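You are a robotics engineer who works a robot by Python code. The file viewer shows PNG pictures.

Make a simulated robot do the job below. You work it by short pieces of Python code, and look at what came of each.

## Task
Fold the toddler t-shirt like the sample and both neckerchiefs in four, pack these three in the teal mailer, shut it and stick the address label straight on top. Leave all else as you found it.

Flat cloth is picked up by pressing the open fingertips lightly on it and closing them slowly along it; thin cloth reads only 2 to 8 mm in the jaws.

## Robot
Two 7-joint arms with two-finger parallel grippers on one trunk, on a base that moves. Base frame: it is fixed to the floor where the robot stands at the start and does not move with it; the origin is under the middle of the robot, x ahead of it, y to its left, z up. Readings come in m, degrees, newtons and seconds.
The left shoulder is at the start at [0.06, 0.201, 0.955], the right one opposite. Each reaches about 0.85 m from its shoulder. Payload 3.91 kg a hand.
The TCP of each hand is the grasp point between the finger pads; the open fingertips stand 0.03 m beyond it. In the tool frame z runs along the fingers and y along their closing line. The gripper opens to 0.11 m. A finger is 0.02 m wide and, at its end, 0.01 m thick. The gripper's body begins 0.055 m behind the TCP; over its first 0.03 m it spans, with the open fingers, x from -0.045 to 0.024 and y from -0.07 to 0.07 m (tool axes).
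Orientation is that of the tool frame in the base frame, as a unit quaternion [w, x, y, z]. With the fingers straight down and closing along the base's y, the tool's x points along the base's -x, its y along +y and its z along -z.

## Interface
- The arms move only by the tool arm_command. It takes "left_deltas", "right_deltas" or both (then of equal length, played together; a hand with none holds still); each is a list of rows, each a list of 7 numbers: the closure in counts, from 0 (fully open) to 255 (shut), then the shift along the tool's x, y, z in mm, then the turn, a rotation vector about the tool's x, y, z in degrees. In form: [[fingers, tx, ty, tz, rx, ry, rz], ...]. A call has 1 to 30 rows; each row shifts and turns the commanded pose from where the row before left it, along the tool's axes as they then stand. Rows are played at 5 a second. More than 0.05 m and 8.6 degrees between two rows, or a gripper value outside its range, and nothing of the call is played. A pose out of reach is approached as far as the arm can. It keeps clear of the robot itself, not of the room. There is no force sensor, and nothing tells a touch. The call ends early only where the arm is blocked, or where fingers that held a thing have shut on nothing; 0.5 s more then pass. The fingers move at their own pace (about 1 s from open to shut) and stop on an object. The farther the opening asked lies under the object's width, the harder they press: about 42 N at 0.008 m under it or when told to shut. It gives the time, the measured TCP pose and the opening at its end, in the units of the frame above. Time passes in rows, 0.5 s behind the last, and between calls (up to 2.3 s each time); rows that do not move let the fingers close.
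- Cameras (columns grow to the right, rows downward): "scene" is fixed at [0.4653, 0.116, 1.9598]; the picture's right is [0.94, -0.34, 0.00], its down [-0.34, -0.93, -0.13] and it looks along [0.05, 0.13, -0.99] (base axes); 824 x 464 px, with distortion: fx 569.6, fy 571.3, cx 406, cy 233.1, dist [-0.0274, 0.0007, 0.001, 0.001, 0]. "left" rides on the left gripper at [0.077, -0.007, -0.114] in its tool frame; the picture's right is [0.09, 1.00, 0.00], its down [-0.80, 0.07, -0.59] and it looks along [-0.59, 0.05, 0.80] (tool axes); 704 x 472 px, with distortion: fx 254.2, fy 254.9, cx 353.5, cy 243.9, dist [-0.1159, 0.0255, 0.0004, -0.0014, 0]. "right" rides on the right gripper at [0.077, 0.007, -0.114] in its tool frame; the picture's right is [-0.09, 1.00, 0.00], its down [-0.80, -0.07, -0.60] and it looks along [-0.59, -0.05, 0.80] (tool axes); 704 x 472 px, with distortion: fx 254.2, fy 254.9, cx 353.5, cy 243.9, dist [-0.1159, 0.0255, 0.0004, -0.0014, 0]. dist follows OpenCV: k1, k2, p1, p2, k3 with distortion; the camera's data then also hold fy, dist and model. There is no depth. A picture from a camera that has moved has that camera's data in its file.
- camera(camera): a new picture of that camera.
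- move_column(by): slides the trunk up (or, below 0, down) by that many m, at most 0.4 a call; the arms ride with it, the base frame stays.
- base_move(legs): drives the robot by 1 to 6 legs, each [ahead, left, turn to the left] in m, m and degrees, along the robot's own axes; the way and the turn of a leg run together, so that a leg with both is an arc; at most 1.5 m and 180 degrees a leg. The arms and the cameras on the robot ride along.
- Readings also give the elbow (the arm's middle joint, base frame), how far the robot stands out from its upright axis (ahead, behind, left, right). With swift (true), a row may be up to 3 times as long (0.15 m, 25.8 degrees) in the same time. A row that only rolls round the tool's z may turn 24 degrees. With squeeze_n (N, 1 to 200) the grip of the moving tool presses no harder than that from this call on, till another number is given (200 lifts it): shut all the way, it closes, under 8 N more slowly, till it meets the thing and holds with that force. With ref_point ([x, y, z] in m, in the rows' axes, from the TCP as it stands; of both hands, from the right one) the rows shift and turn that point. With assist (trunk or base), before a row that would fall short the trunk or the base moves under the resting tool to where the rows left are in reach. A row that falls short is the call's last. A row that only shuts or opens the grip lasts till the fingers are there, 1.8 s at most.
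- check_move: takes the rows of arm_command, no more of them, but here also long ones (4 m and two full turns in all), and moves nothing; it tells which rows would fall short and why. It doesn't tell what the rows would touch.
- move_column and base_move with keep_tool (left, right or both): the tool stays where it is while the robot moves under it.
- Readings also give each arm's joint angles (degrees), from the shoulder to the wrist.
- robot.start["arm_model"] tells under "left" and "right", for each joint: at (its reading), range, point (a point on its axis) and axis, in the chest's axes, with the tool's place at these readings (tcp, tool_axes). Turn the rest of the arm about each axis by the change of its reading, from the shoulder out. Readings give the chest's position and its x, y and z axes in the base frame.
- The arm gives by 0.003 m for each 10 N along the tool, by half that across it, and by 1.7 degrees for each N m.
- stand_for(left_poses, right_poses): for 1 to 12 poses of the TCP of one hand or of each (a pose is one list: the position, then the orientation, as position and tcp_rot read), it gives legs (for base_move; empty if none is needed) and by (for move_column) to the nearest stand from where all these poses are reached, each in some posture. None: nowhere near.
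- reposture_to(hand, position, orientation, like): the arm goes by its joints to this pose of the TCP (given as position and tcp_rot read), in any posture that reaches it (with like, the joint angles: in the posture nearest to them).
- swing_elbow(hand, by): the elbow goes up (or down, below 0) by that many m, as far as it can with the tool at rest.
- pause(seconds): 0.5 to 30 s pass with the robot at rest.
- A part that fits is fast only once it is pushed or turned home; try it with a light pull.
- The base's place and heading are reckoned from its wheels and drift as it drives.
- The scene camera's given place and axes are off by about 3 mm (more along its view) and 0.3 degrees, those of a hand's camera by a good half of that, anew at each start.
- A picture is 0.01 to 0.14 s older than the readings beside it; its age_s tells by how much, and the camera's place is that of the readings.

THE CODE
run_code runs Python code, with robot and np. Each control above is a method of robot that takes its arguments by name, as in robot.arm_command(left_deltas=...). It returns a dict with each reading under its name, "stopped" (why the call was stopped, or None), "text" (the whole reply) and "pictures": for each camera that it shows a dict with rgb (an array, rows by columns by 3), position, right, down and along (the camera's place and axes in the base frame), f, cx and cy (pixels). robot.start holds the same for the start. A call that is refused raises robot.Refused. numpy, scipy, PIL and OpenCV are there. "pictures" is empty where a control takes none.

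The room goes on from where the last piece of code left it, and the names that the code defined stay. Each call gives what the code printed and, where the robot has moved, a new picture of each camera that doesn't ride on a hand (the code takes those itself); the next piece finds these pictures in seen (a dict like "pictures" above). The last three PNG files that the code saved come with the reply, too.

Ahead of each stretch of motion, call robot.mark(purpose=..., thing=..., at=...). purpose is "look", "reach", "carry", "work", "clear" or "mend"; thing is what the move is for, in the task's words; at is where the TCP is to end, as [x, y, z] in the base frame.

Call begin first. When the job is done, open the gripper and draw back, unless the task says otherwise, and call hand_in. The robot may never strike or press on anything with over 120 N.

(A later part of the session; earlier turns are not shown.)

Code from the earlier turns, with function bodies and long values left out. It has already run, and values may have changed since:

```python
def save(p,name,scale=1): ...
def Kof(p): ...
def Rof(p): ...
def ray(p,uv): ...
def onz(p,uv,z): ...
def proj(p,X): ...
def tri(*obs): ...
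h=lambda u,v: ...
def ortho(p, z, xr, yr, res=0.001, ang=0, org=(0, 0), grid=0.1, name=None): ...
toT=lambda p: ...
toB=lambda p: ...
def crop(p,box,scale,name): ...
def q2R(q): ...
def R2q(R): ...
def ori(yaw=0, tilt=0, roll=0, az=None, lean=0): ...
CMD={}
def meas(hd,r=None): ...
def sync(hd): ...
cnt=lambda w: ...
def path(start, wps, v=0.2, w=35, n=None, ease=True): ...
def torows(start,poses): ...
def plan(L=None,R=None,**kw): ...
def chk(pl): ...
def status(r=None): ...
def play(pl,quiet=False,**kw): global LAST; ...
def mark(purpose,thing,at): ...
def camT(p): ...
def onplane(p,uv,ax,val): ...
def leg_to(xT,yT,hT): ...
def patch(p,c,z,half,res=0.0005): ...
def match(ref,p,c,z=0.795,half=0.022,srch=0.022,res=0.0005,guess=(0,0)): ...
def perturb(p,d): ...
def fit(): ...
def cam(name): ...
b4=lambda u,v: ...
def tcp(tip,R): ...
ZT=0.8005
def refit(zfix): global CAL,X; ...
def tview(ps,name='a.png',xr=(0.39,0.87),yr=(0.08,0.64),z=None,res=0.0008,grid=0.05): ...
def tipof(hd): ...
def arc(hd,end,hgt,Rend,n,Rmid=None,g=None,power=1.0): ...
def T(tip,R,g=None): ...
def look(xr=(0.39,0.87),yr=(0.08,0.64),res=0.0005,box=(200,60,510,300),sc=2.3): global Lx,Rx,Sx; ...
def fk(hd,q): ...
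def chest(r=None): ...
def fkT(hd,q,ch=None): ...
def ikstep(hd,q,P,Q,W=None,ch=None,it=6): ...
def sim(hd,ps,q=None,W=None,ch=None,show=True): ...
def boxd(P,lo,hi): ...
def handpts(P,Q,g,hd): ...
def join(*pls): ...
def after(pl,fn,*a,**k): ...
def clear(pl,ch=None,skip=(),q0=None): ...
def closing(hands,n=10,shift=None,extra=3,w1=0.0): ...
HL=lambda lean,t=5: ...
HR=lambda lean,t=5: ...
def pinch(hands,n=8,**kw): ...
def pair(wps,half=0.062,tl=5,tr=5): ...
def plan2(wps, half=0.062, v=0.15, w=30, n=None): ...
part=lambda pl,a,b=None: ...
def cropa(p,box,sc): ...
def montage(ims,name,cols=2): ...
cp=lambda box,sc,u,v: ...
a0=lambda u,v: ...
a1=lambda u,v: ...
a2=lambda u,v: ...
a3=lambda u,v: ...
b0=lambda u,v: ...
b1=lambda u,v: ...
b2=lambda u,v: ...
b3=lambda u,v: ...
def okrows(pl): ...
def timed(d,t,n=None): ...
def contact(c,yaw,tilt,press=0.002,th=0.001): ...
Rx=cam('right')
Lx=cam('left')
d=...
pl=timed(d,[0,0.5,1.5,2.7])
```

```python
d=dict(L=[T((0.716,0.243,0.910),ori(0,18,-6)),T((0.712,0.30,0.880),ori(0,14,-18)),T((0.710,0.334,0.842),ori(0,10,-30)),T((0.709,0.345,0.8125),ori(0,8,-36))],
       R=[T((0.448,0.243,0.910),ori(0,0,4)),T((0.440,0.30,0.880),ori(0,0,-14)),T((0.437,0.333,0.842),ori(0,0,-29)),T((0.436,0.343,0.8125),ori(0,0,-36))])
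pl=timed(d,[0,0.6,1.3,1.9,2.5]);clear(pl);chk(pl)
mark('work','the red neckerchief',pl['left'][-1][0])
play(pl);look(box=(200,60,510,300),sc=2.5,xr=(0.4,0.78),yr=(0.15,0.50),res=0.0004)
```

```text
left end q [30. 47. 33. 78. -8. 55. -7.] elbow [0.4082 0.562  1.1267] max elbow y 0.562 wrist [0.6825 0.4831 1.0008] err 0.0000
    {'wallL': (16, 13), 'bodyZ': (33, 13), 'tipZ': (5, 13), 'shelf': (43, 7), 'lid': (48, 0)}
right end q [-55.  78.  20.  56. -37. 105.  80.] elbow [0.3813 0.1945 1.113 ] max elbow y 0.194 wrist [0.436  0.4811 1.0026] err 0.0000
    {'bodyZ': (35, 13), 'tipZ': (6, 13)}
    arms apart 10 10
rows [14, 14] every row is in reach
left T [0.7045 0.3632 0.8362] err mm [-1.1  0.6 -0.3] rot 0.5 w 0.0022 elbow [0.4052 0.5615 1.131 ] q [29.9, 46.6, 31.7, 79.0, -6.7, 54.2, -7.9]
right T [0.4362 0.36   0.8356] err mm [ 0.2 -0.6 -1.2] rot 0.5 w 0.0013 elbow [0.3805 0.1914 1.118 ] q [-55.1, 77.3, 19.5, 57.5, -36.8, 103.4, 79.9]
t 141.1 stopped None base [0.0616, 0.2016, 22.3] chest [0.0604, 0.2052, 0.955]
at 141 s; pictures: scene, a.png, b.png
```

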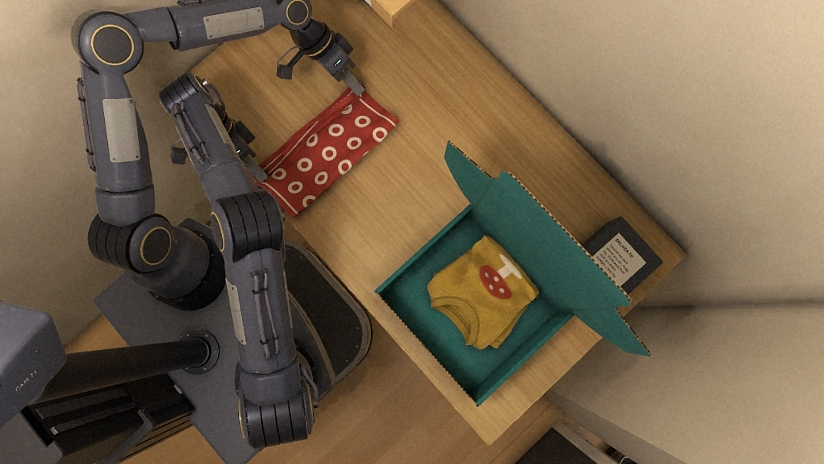

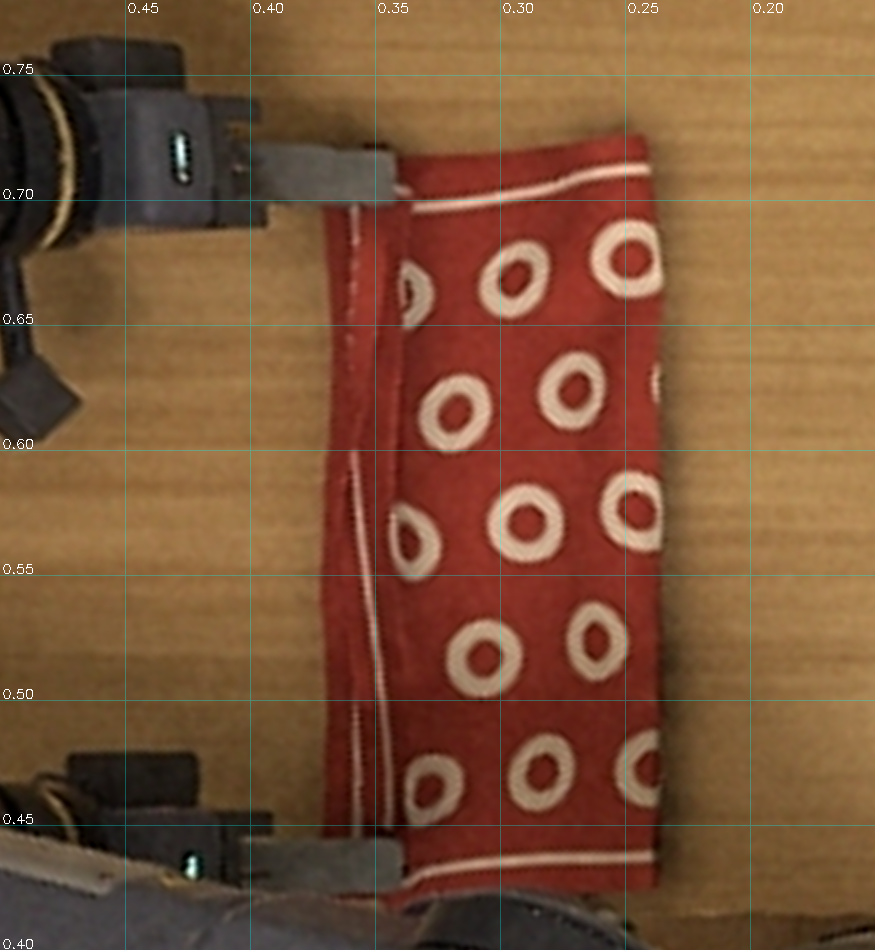

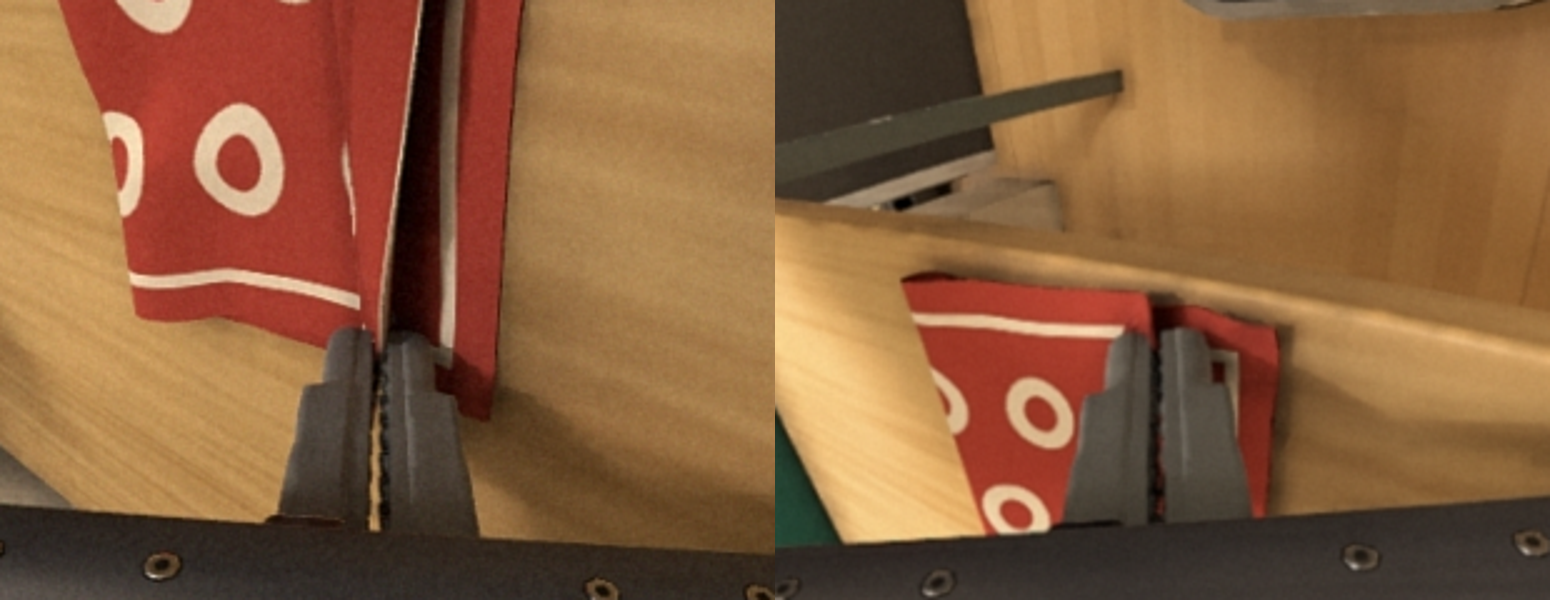

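```python
p0=timed(dict(L=[T((0.709,0.339,0.813),ori(0,8,-34),0.0),T((0.709,0.340,0.8155),ori(0,8,-30),0.020),T((0.709,0.346,0.814),ori(0,6,-20),0.022)],
              R=[T((0.436,0.341,0.813),ori(0,0,-34),0.0),T((0.436,0.342,0.8155),ori(0,0,-30),0.020),T((0.436,0.348,0.814),ori(0,0,-18),0.022)]),[0,0.3,0.9,1.4])
p1=after(p0,timed,dict(L=[T((0.709,0.362,0.8095),ori(0,5,-8),0.024),T((0.709,0.395,0.808),ori(0,4,-4),0.024)],
              R=[T((0.436,0.362,0.8095),ori(0,0,-4),0.024),T((0.436,0.395,0.808),ori(0,0,4),0.024)]),[0,0.5,1.2])
p2=after(p1,timed,dict(L=[T((0.70,0.405,ZT+0.04),ori(-10,8,0),0.03),T((0.60,0.41,ZT+0.06),ori(-45,7,0),0.036),T((0.48,0.38,ZT+0.05),ori(-78,8,0),0.036),T((0.439,0.359,ZT+0.03),HL(6,8),0.036)],
              R=[T((0.436,0.385,ZT+0.028),ori(10,0,10),0.03),T((0.436,0.29,ZT+0.04),ori(45,8,8),0.036),T((0.438,0.25,ZT+0.04),ori(78,8,0),0.036),T((0.439,0.250,ZT+0.03),HR(6,8),0.036)]),[0,0.5,1.4,2.3,2.8])
pl=join(p0,p1,p2);clear(pl);chk(pl)
```

```text
left end q [ 29.   2.  33. 135. -22.  40. -71.] elbow [0.204  0.4901 1.27  ] max elbow y 0.558 wrist [0.4146 0.3917 1.0619] err 0.0000
    {'wallL': (20, 0), 'bodyZ': (34, 0), 'tipZ': (4, 4), 'shelf': (37, 16)}
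right end q [-13.  45.  49. 114. -57.  57.   6.] elbow [ 0.426  -0.0635  1.1974] max elbow y 0.192 wrist [0.4147 0.2173 1.0619] err 0.0000
    {'bodyZ': (36, 0), 'tipZ': (5, 4)}
    arms apart 11 5
rows [30, 30] every row is in reach
at 141 s; pictures: scene
```

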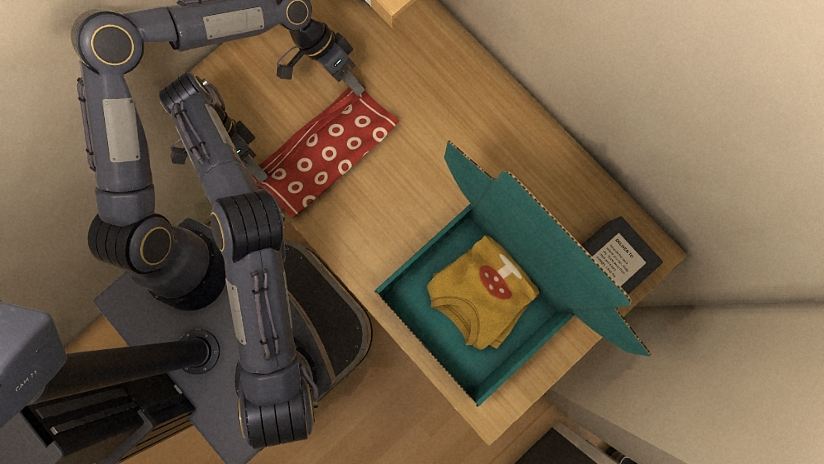

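```python
mark('reach','the red neckerchief',pl['left'][-1][0])
play(pl);look(box=(150,30,560,300),sc=1.9,xr=(0.4,0.78),yr=(0.15,0.50),res=0.0004)
tview([Lx,Rx],'c.png',xr=(0.39,0.76),yr=(0.18,0.44),res=0.0004,z=ZT+0.003,grid=0.02)
```

```text
left T [0.4354 0.3631 0.859 ] err mm [-0.5 -0.1 -1. ] rot 0.3 w 0.0339 elbow [0.201  0.4872 1.271 ] q [28.4, 1.7, 32.4, 135.9, -21.5, 39.0, -71.0]
right T [0.4349 0.2448 0.858 ] err mm [-1. -1. -2.] rot 0.1 w 0.0355 elbow [ 0.4289 -0.0659  1.194 ] q [-12.9, 46.1, 50.1, 114.8, -57.9, 57.3, 6.8]
t 147.8 stopped None base [0.0616, 0.2015, 22.3] chest [0.0602, 0.204, 0.9546]
at 148 s; pictures: scene, a.png, b.png, c.png
```

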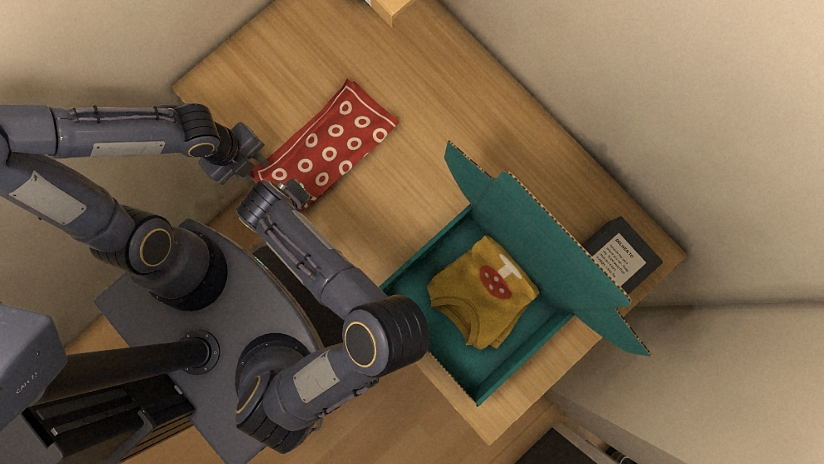

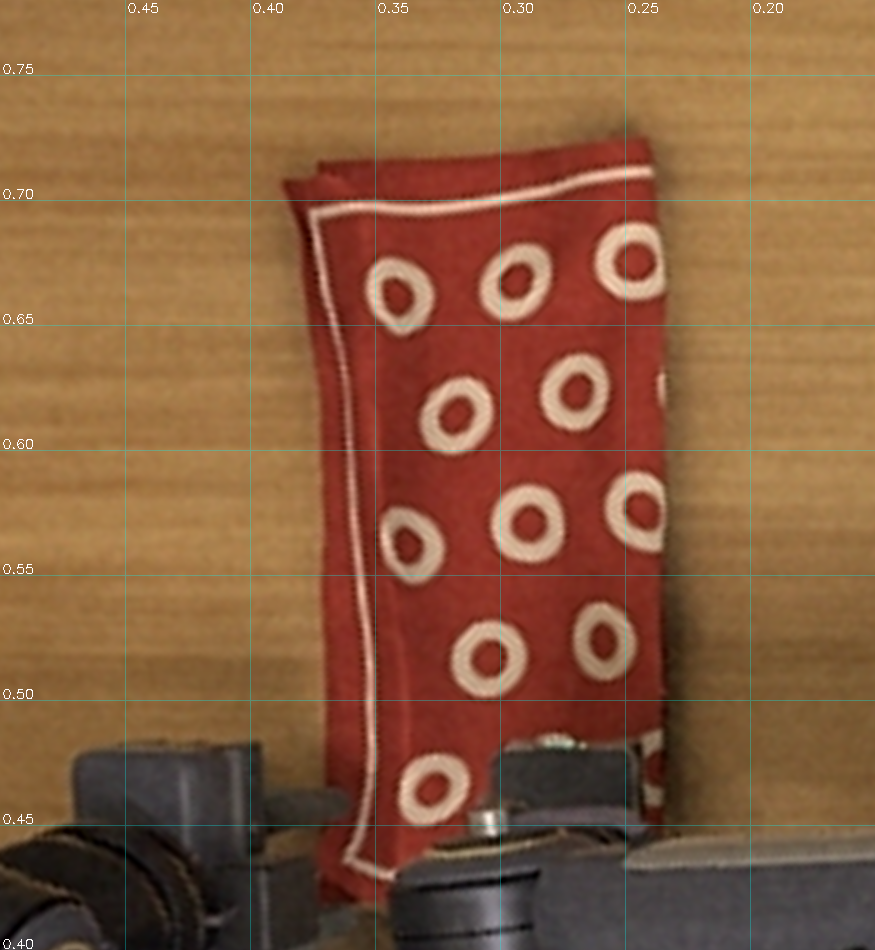

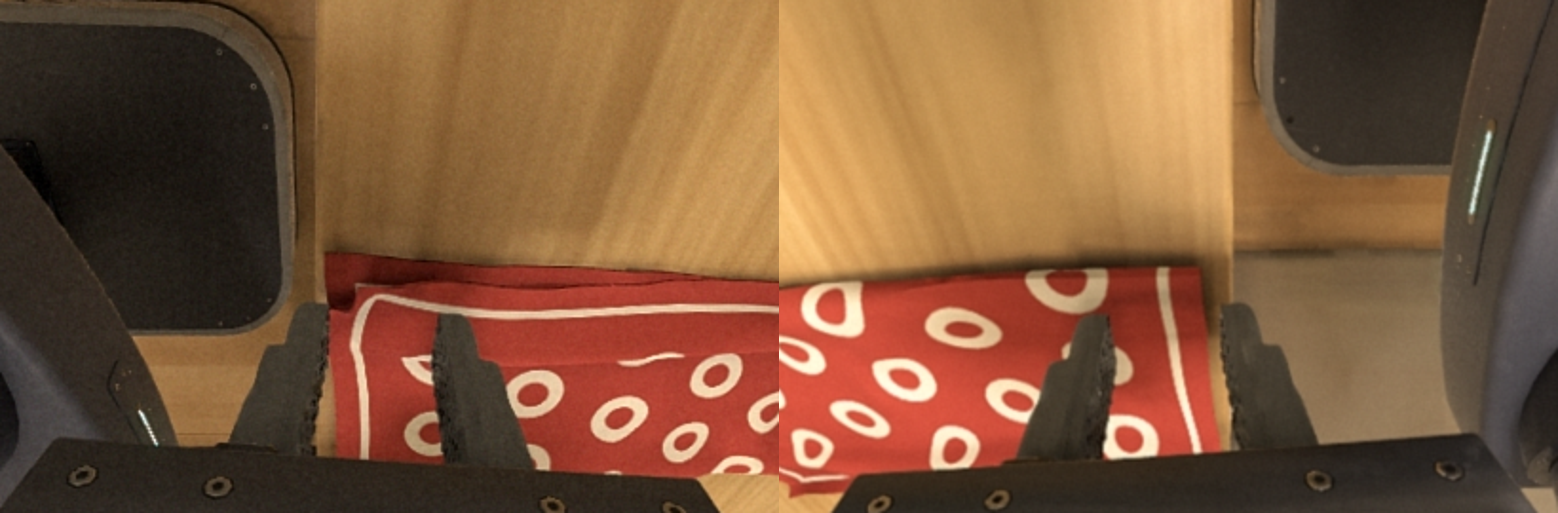

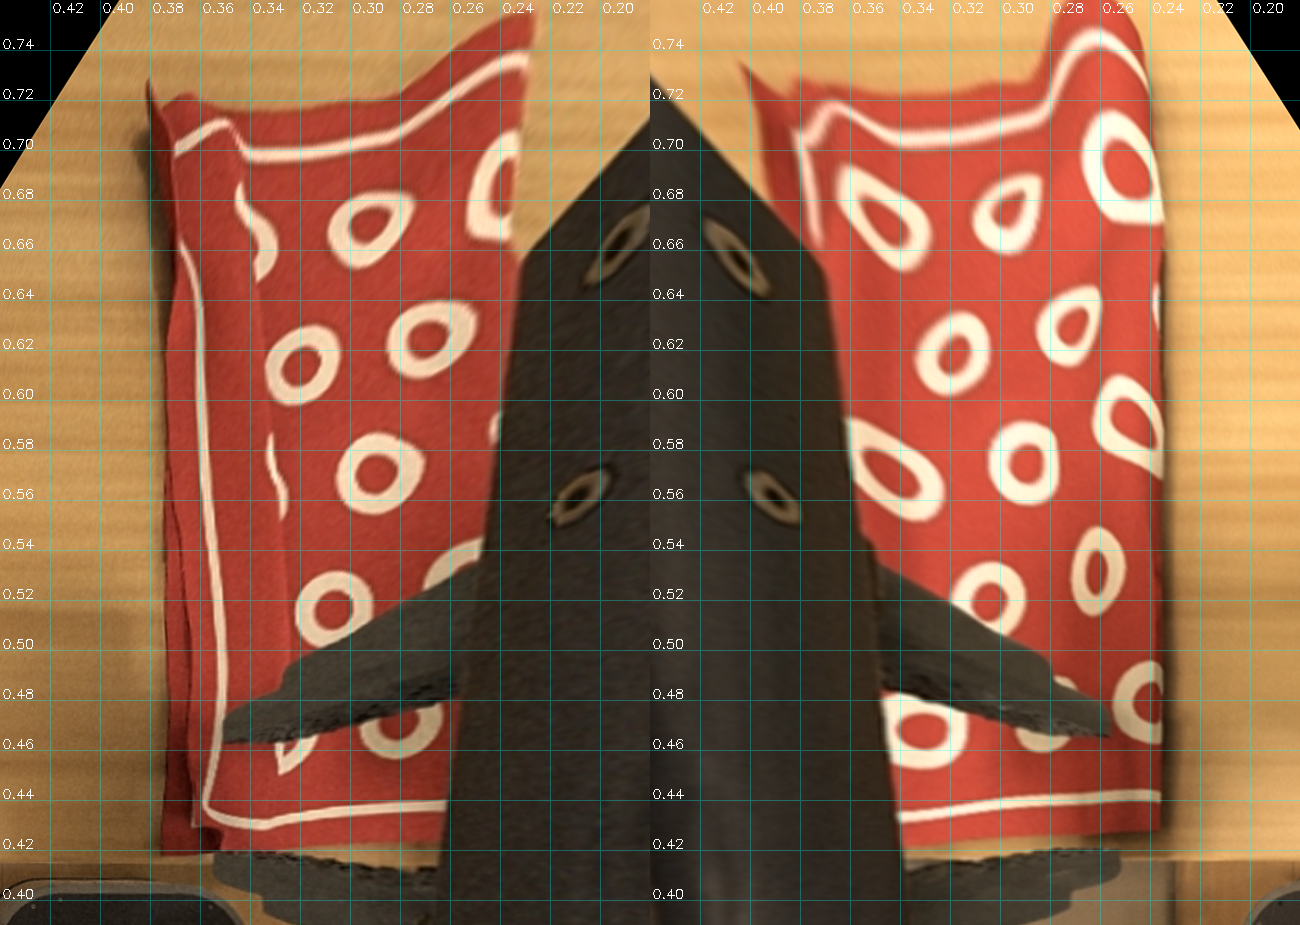

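```python
pl=timed(dict(L=[T((0.4385,0.352,0.8005),HL(2,5),0.039)],R=[T((0.4425,0.249,0.8015),HR(2,6),0.039)]),[0,0.8]);clear(pl)
mark('work','the red neckerchief',pl['left'][-1][0])
play(pl);pinch(['left','right'],n=8)
look(box=(230,110,480,280),sc=3.1,xr=(0.4,0.78),yr=(0.15,0.50),res=0.0004)
```

```text
left end q [ 23.  12.  31. 135. -34.  40. -56.] elbow [0.2562 0.5066 1.2559] max elbow y 0.507 wrist [0.4303 0.3725 1.0345] err 0.0000
    {'tipZ': (-2, 4)}
right end q [-12.  51.  48. 112. -58.  58.   4.] elbow [ 0.4493 -0.0554  1.1721] max elbow y -0.055 wrist [0.4344 0.2245 1.0351] err 0.0000
    {'tipZ': (-1, 4)}
    arms apart 29 4
left T [0.4374 0.3555 0.8326] err mm [-0.   0.9  2.2] rot 0.3 w 0.0378 elbow [0.2525 0.505  1.258 ] q [23.5, 11.2, 31.4, 134.8, -33.8, 40.5, -56.2]
right T [0.4409 0.2455 0.8317] err mm [-0.6 -0.3  0.4] rot 0.2 w 0.0384 elbow [ 0.4479 -0.0564  1.174 ] q [-12.5, 51.0, 47.4, 112.1, -57.4, 57.7, 4.3]
t 149.1 stopped None base [0.0616, 0.2016, 22.3] chest [0.0599, 0.2038, 0.955]
left T [0.4373 0.3541 0.8326] err mm [-0.1 -0.5  1.8] rot 0.3 w 0.0077 elbow [0.2525 0.505  1.258 ] q [23.4, 11.1, 31.4, 134.9, -33.5, 40.3, -56.1]
right T [0.4418 0.2452 0.8322] err mm [ 0.3 -0.7  0.5] rot 0.3 w 0.0086 elbow [ 0.4475 -0.0573  1.174 ] q [-12.3, 50.9, 47.5, 112.1, -57.2, 57.5, 4.0]
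t 157.1 stopped None base [0.0616, 0.2016, 22.3] chest [0.0599, 0.2036, 0.9547]
at 157 s; pictures: scene, a.png, b.png
```

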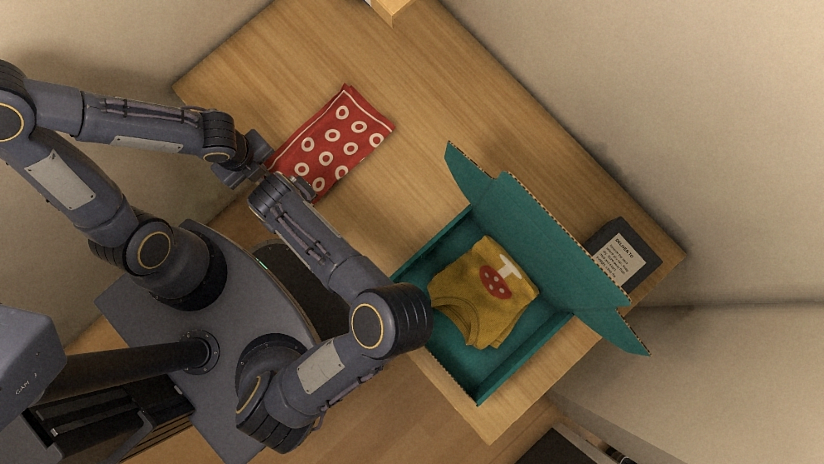

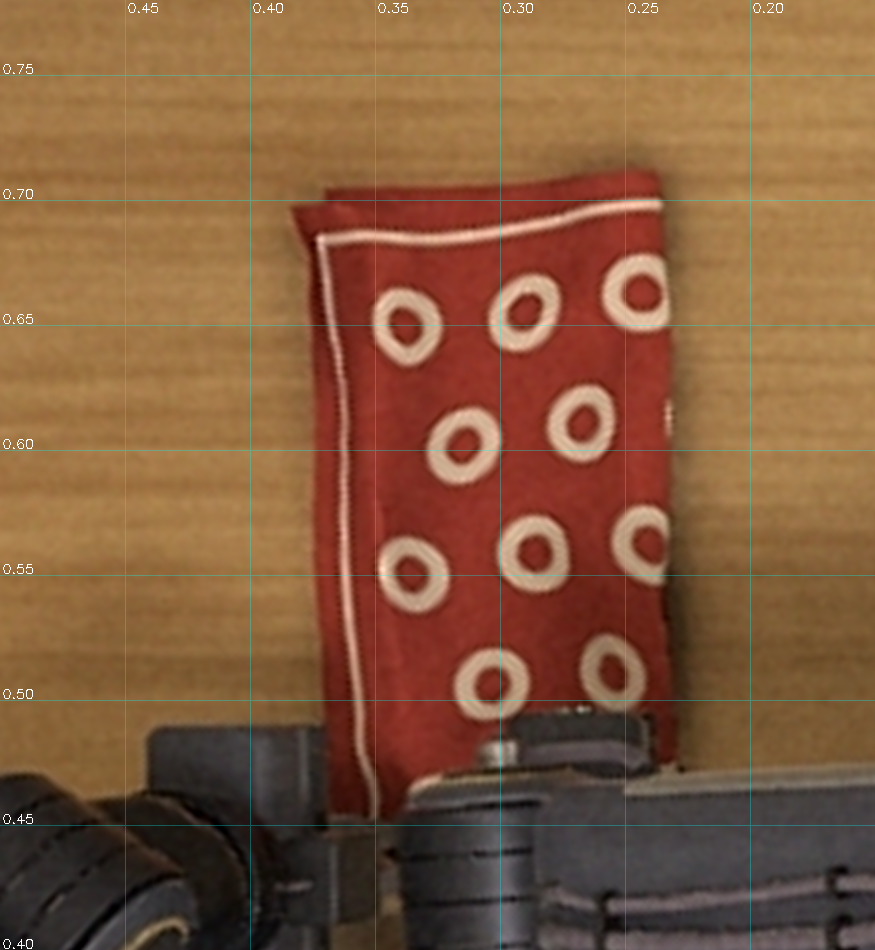

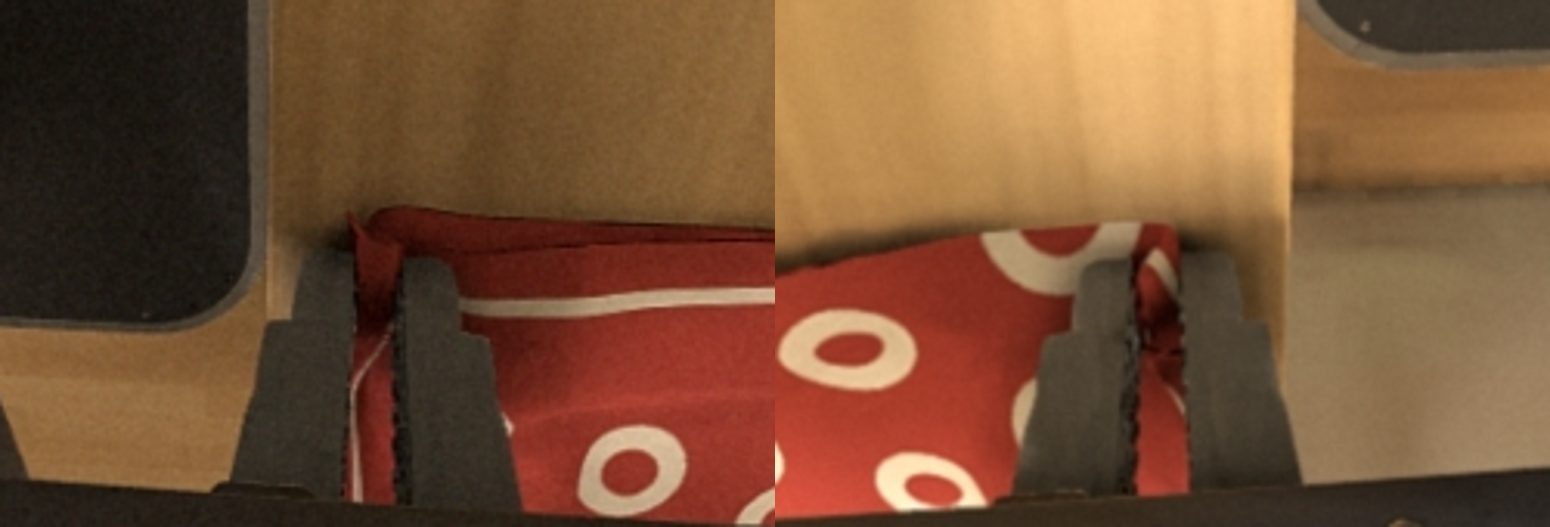

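```python
play({hd:[tuple(CMD[hd])]*2 for hd in('left','right')})
look(box=(280,150,430,260),sc=5,xr=(0.4,0.78),yr=(0.15,0.50),res=0.0008)
```

```text
left T [0.4373 0.3541 0.8326] err mm [-0.1 -0.5  1.8] rot 0.3 w 0.0077 elbow [0.2525 0.505  1.258 ] q [23.4, 11.1, 31.4, 134.9, -33.5, 40.3, -56.1]
right T [0.4418 0.2452 0.8322] err mm [ 0.3 -0.7  0.5] rot 0.3 w 0.0086 elbow [ 0.4475 -0.0573  1.174 ] q [-12.3, 50.9, 47.5, 112.1, -57.2, 57.5, 4.0]
t 157.6 stopped None base [0.0616, 0.2016, 22.3] chest [0.0599, 0.2036, 0.9547]
at 158 s; pictures: scene, a.png, b.png
```

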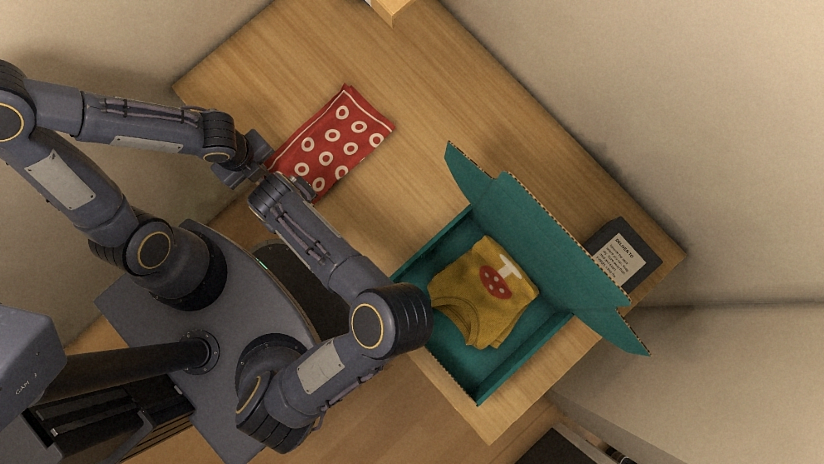

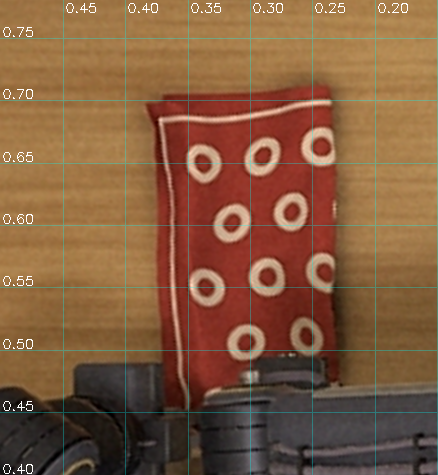

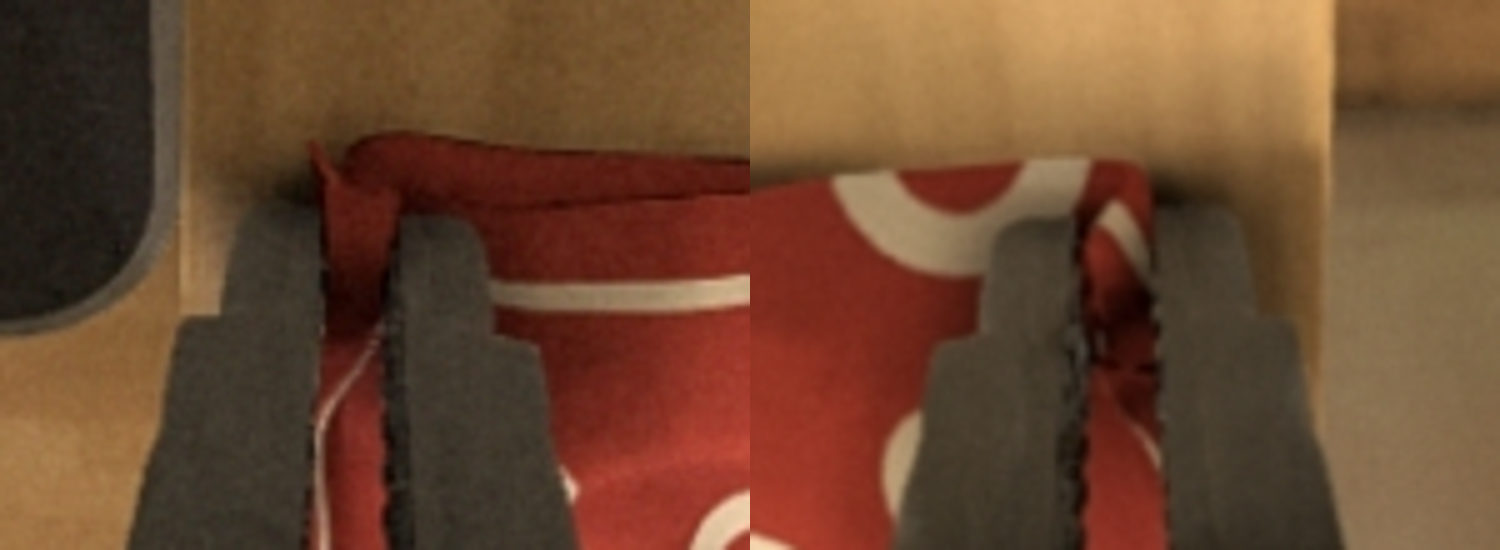

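```python
pl={'left':arc('left',(0.667,0.355,ZT+0.016),0.098,HL(-4,5),15,Rmid=HL(-6,5)),
    'right':arc('right',(0.675,0.249,ZT+0.016),0.098,HR(-4,6),15,Rmid=HR(-6,6))}
clear(pl);chk(pl)
mark('work','the red neckerchief',pl['left'][-1][0])
play(pl);look(box=(130,90,560,290),sc=1.9,xr=(0.5,0.78),yr=(0.15,0.50),res=0.0004)
tview([Lx,Rx],'c.png',xr=(0.52,0.76),yr=(0.18,0.44),res=0.0004,z=ZT+0.005,grid=0.02)
```

```text
left end q [ 15.  45.  29.  79. -36.  71. -66.] elbow [0.4217 0.505  1.1603] max elbow y 0.512 wrist [0.6833 0.3755 1.05  ] err 0.0000
    {'tipZ': (13, 0), 'shelf': (32, 12)}
right end q [-10.  71.  46.  57. -53.  82. -38.] elbow [ 0.5048 -0.0238  1.0792] max elbow y -0.024 wrist [0.6913 0.2245 1.0496] err 0.0000
    {'tipZ': (14, 0), 'shelf': (39, 12), 'lid': (41, 14)}
    arms apart 29 0
rows [15, 15] every row is in reach
left T [0.6685 0.3577 0.8451] err mm [-0.6  0.1 -1.2] rot 0.2 w 0.0064 elbow [0.4195 0.5092 1.16  ] q [15.7, 44.4, 30.2, 80.3, -37.2, 70.6, -64.8]
right T [0.6765 0.245  0.8434] err mm [-0.5 -0.8 -2.9] rot 0.2 w 0.0083 elbow [ 0.5049 -0.0278  1.08  ] q [-9.3, 70.2, 46.6, 58.1, -53.0, 81.8, -36.9]
t 161.1 stopped None base [0.0616, 0.2015, 22.3] chest [0.0614, 0.2046, 0.9545]
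at 161 s; pictures: scene, a.png, b.png, c.png
```

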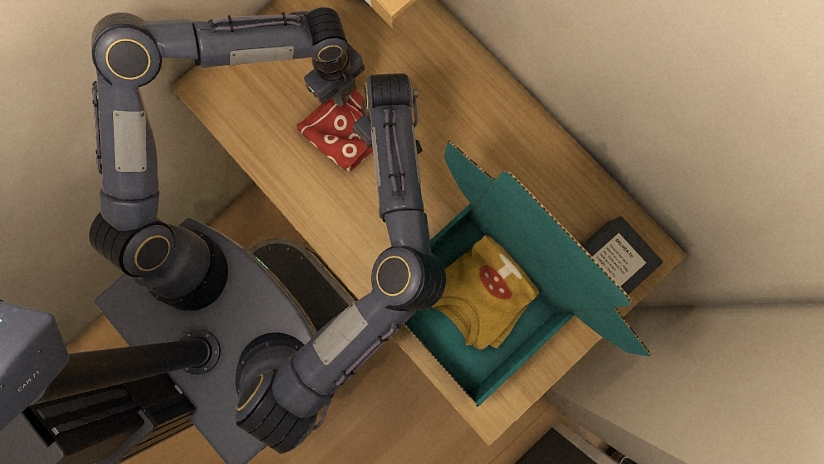

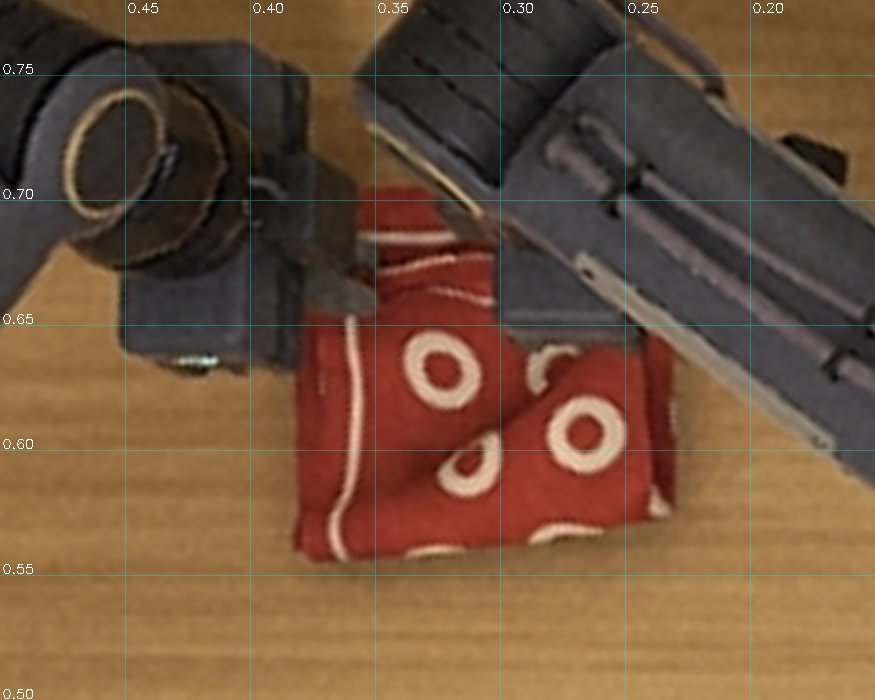

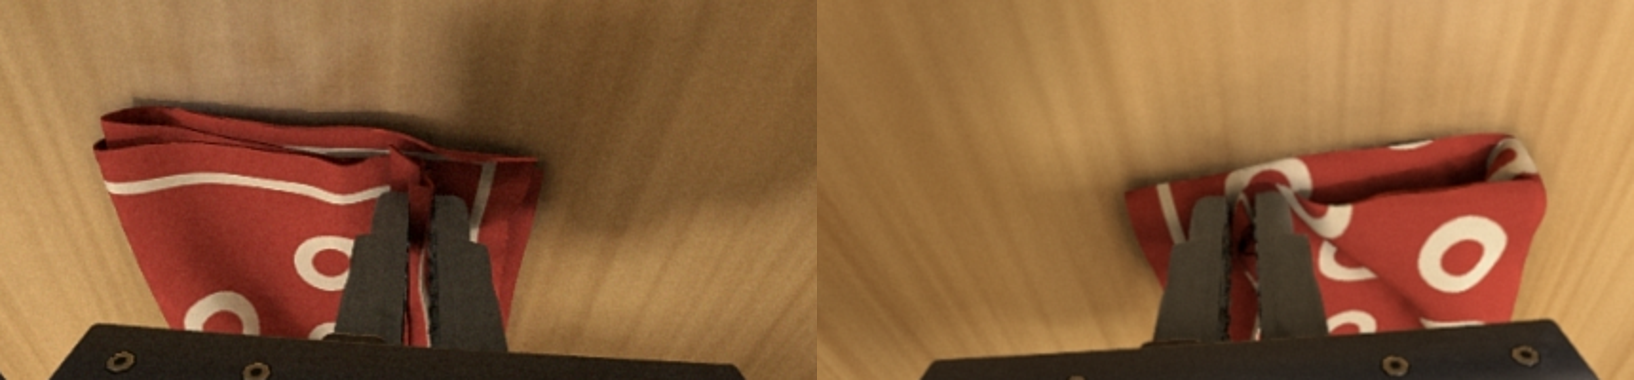

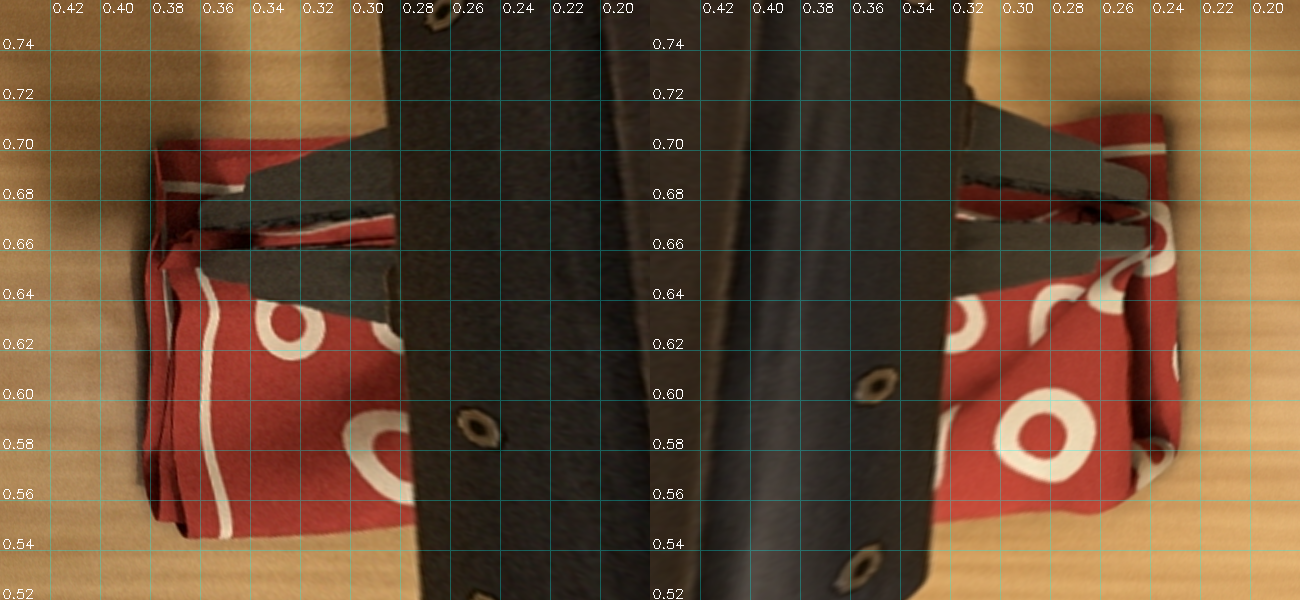

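```python
p0=timed(dict(L=[T((0.668,0.355,0.8175),HL(-3,5),0.024),T((0.680,0.355,0.812),HL(0,5),0.026),T((0.725,0.356,0.811),HL(10,5),0.026)],
              R=[T((0.676,0.249,0.8195),HR(-3,6),0.024),T((0.688,0.249,0.8145),HR(0,6),0.026),T((0.733,0.248,0.8135),HR(12,6),0.026)]),[0,0.6,1.1,2.1])
p1=after(p0,timed,dict(L=[T((0.73,0.356,0.84),HL(16,5),0.03),T((0.67,0.356,0.86),HL(12,5),0.036),T((0.572,0.356,0.845),HL(4,5),0.04)],
              R=[T((0.738,0.248,0.842),HR(17,6),0.03),T((0.68,0.25,0.862),HR(12,6),0.036),T((0.586,0.252,0.847),HR(4,6),0.04)]),[0,0.4,0.9,1.7])
pl=join(p0,p1);clear(pl);chk(pl)
mark('clear','the red neckerchief',pl['left'][-1][0])
play(pl);look(box=(130,90,560,290),sc=1.9,xr=(0.5,0.78),yr=(0.15,0.50),res=0.0004)
tview([Lx,Rx],'c.png',xr=(0.52,0.76),yr=(0.18,0.44),res=0.0004,z=ZT+0.008,grid=0.02)
```

```text
left end q [ 22.  24.  34. 108. -35.  56. -60.] elbow [0.3221 0.5206 1.2269] max elbow y 0.521 wrist [0.5556 0.3765 1.0785] err 0.0000
    {'tipZ': (6, 11), 'shelf': (43, 0)}
right end q [ -9.  56.  48.  86. -55.  71. -19.] elbow [ 0.4699 -0.0606  1.1462] max elbow y -0.025 wrist [0.5697 0.2275 1.0801] err 0.0000
    {'tipZ': (7, 11), 'shelf': (49, 1), 'lid': (41, 0)}
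    arms apart 33 0
rows [22, 22] every row is in reach
left T [0.5698 0.3587 0.8735] err mm [-0.1  0.1 -1.3] rot 0.4 w 0.0394 elbow [0.3191 0.52   1.229 ] q [21.8, 23.9, 33.5, 108.5, -35.6, 54.7, -59.5]
right T [0.5837 0.2476 0.8744] err mm [-0.2 -1.3 -2.4] rot 0.3 w 0.0384 elbow [ 0.4681 -0.0625  1.148 ] q [-8.6, 55.8, 47.3, 86.4, -55.1, 69.9, -18.6]
t 166.8 stopped None base [0.0616, 0.2015, 22.3] chest [0.0609, 0.2043, 0.9556]
at 167 s; pictures: scene, a.png, b.png, c.png
```

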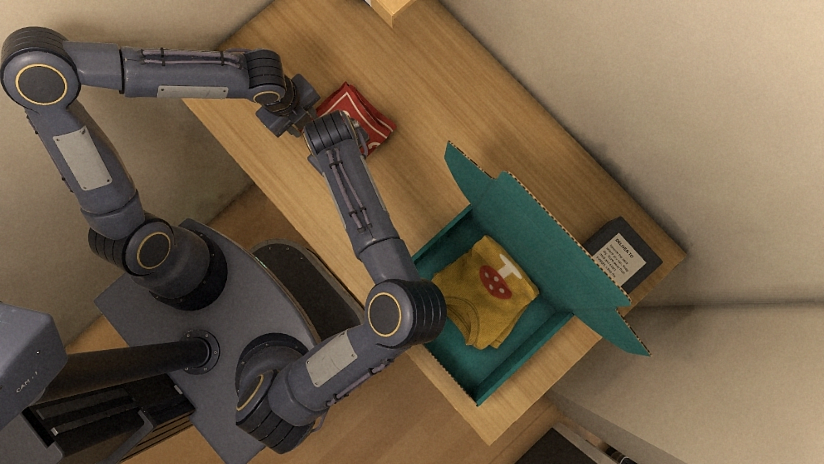

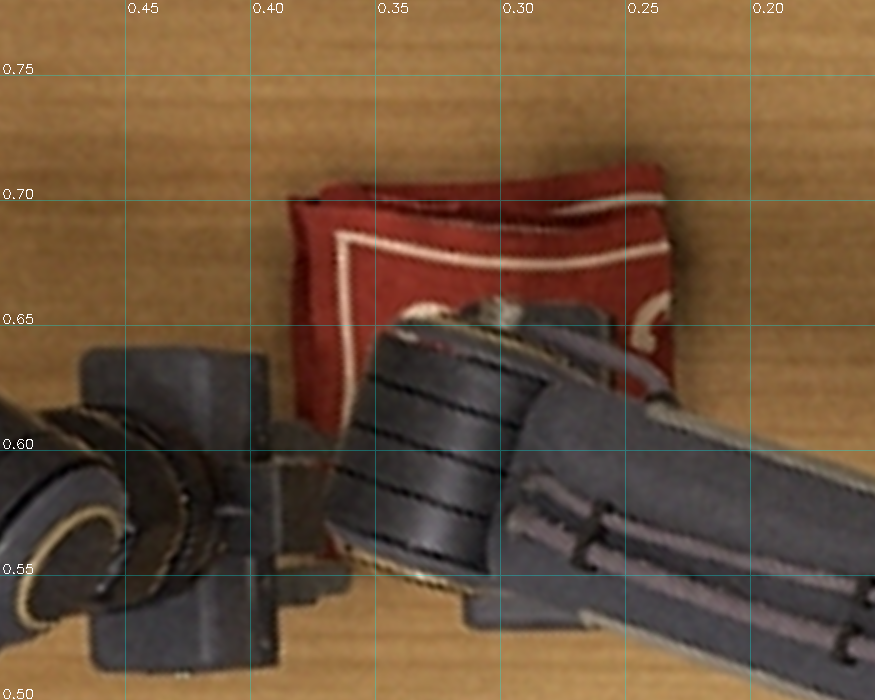

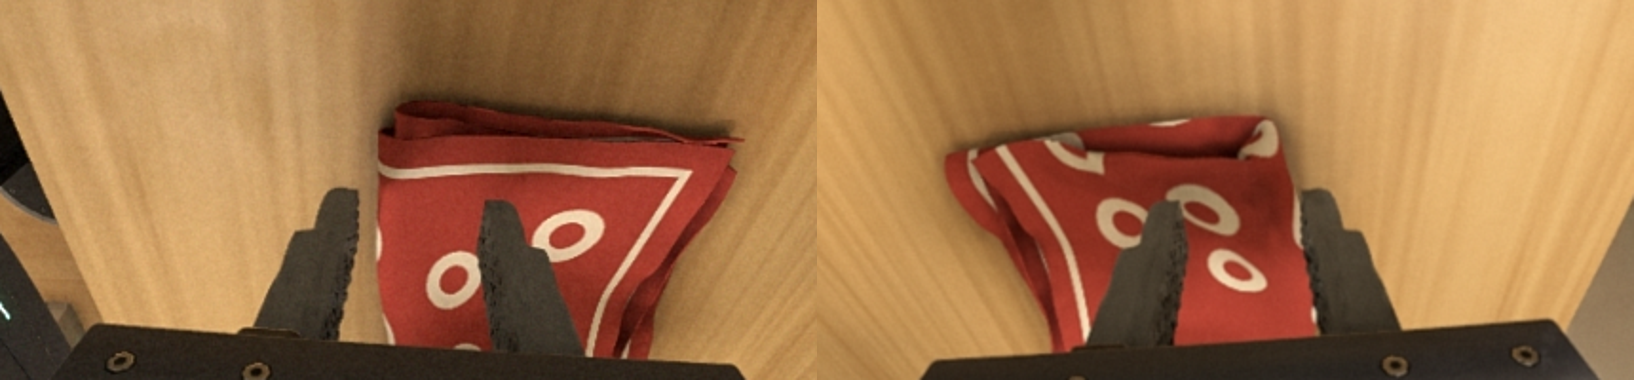

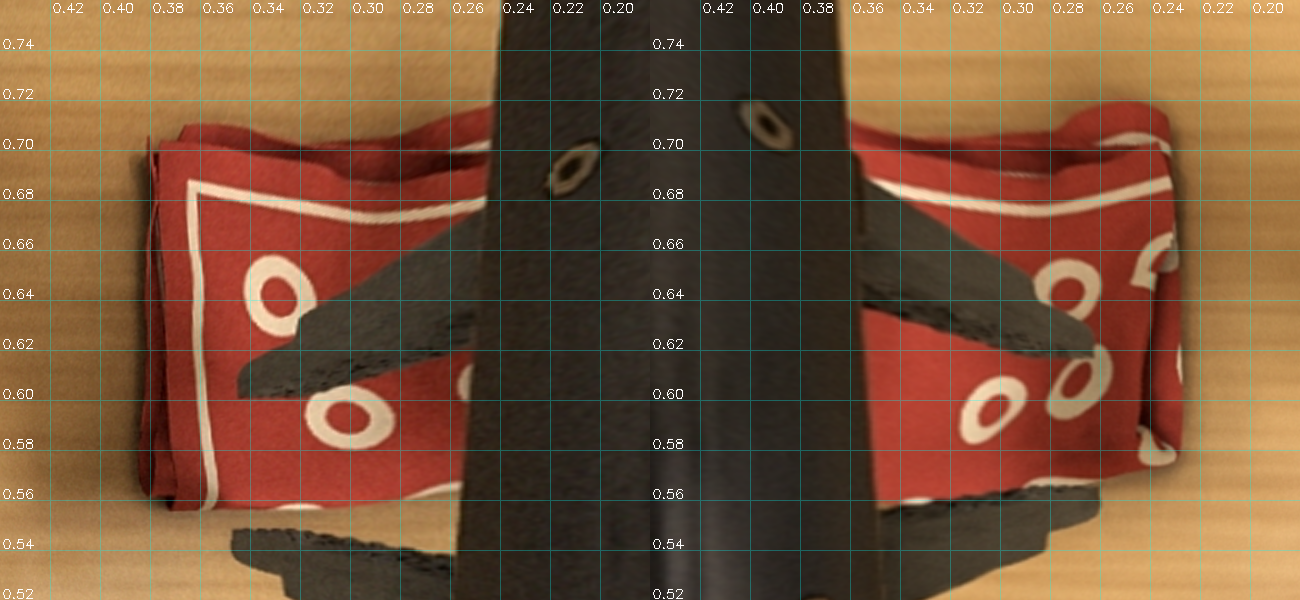

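```python
pl=timed(dict(L=[T((0.5715,0.356,0.8022),HL(4,5),0.039)],R=[T((0.582,0.254,0.8040),HR(4,6),0.039)]),[0,0.9])
mark('work','the red neckerchief',pl['left'][-1][0])
play(pl);pinch(['left','right'],n=8,shift={'left':(0.013,0,0),'right':(0.013,0,0)})
look(box=(200,110,510,280),sc=2.5,xr=(0.5,0.78),yr=(0.15,0.50),res=0.0005)
```

```text
left T [0.5693 0.3581 0.8329] err mm [-0.1 -0.5  0.9] rot 0.6 w 0.0394 elbow [0.3418 0.5226 1.216 ] q [21.1, 28.2, 30.3, 111.0, -40.5, 48.5, -56.3]
right T [0.5798 0.2503 0.8327] err mm [-0.2 -0.6 -1.1] rot 0.3 w 0.0381 elbow [ 0.4789 -0.0572  1.132 ] q [-8.2, 59.2, 45.0, 89.1, -58.7, 65.2, -15.8]
t 168.1 stopped None base [0.0616, 0.2016, 22.3] chest [0.0607, 0.2042, 0.9552]
left T [0.5819 0.3578 0.8339] err mm [-0.5 -0.8  1.5] rot 0.6 w 0.0061 elbow [0.3494 0.5227 1.21  ] q [20.6, 29.8, 30.2, 108.1, -40.4, 49.9, -57.3]
right T [0.5919 0.2509 0.8337] err mm [-1.1  0.  -0.5] rot 0.3 w 0.0086 elbow [ 0.481  -0.0548  1.128 ] q [-8.2, 60.1, 44.8, 86.4, -58.4, 65.9, -18.1]
t 175.1 stopped None base [0.0616, 0.2015, 22.3] chest [0.0602, 0.2039, 0.955]
at 175 s; pictures: scene, a.png, b.png
```

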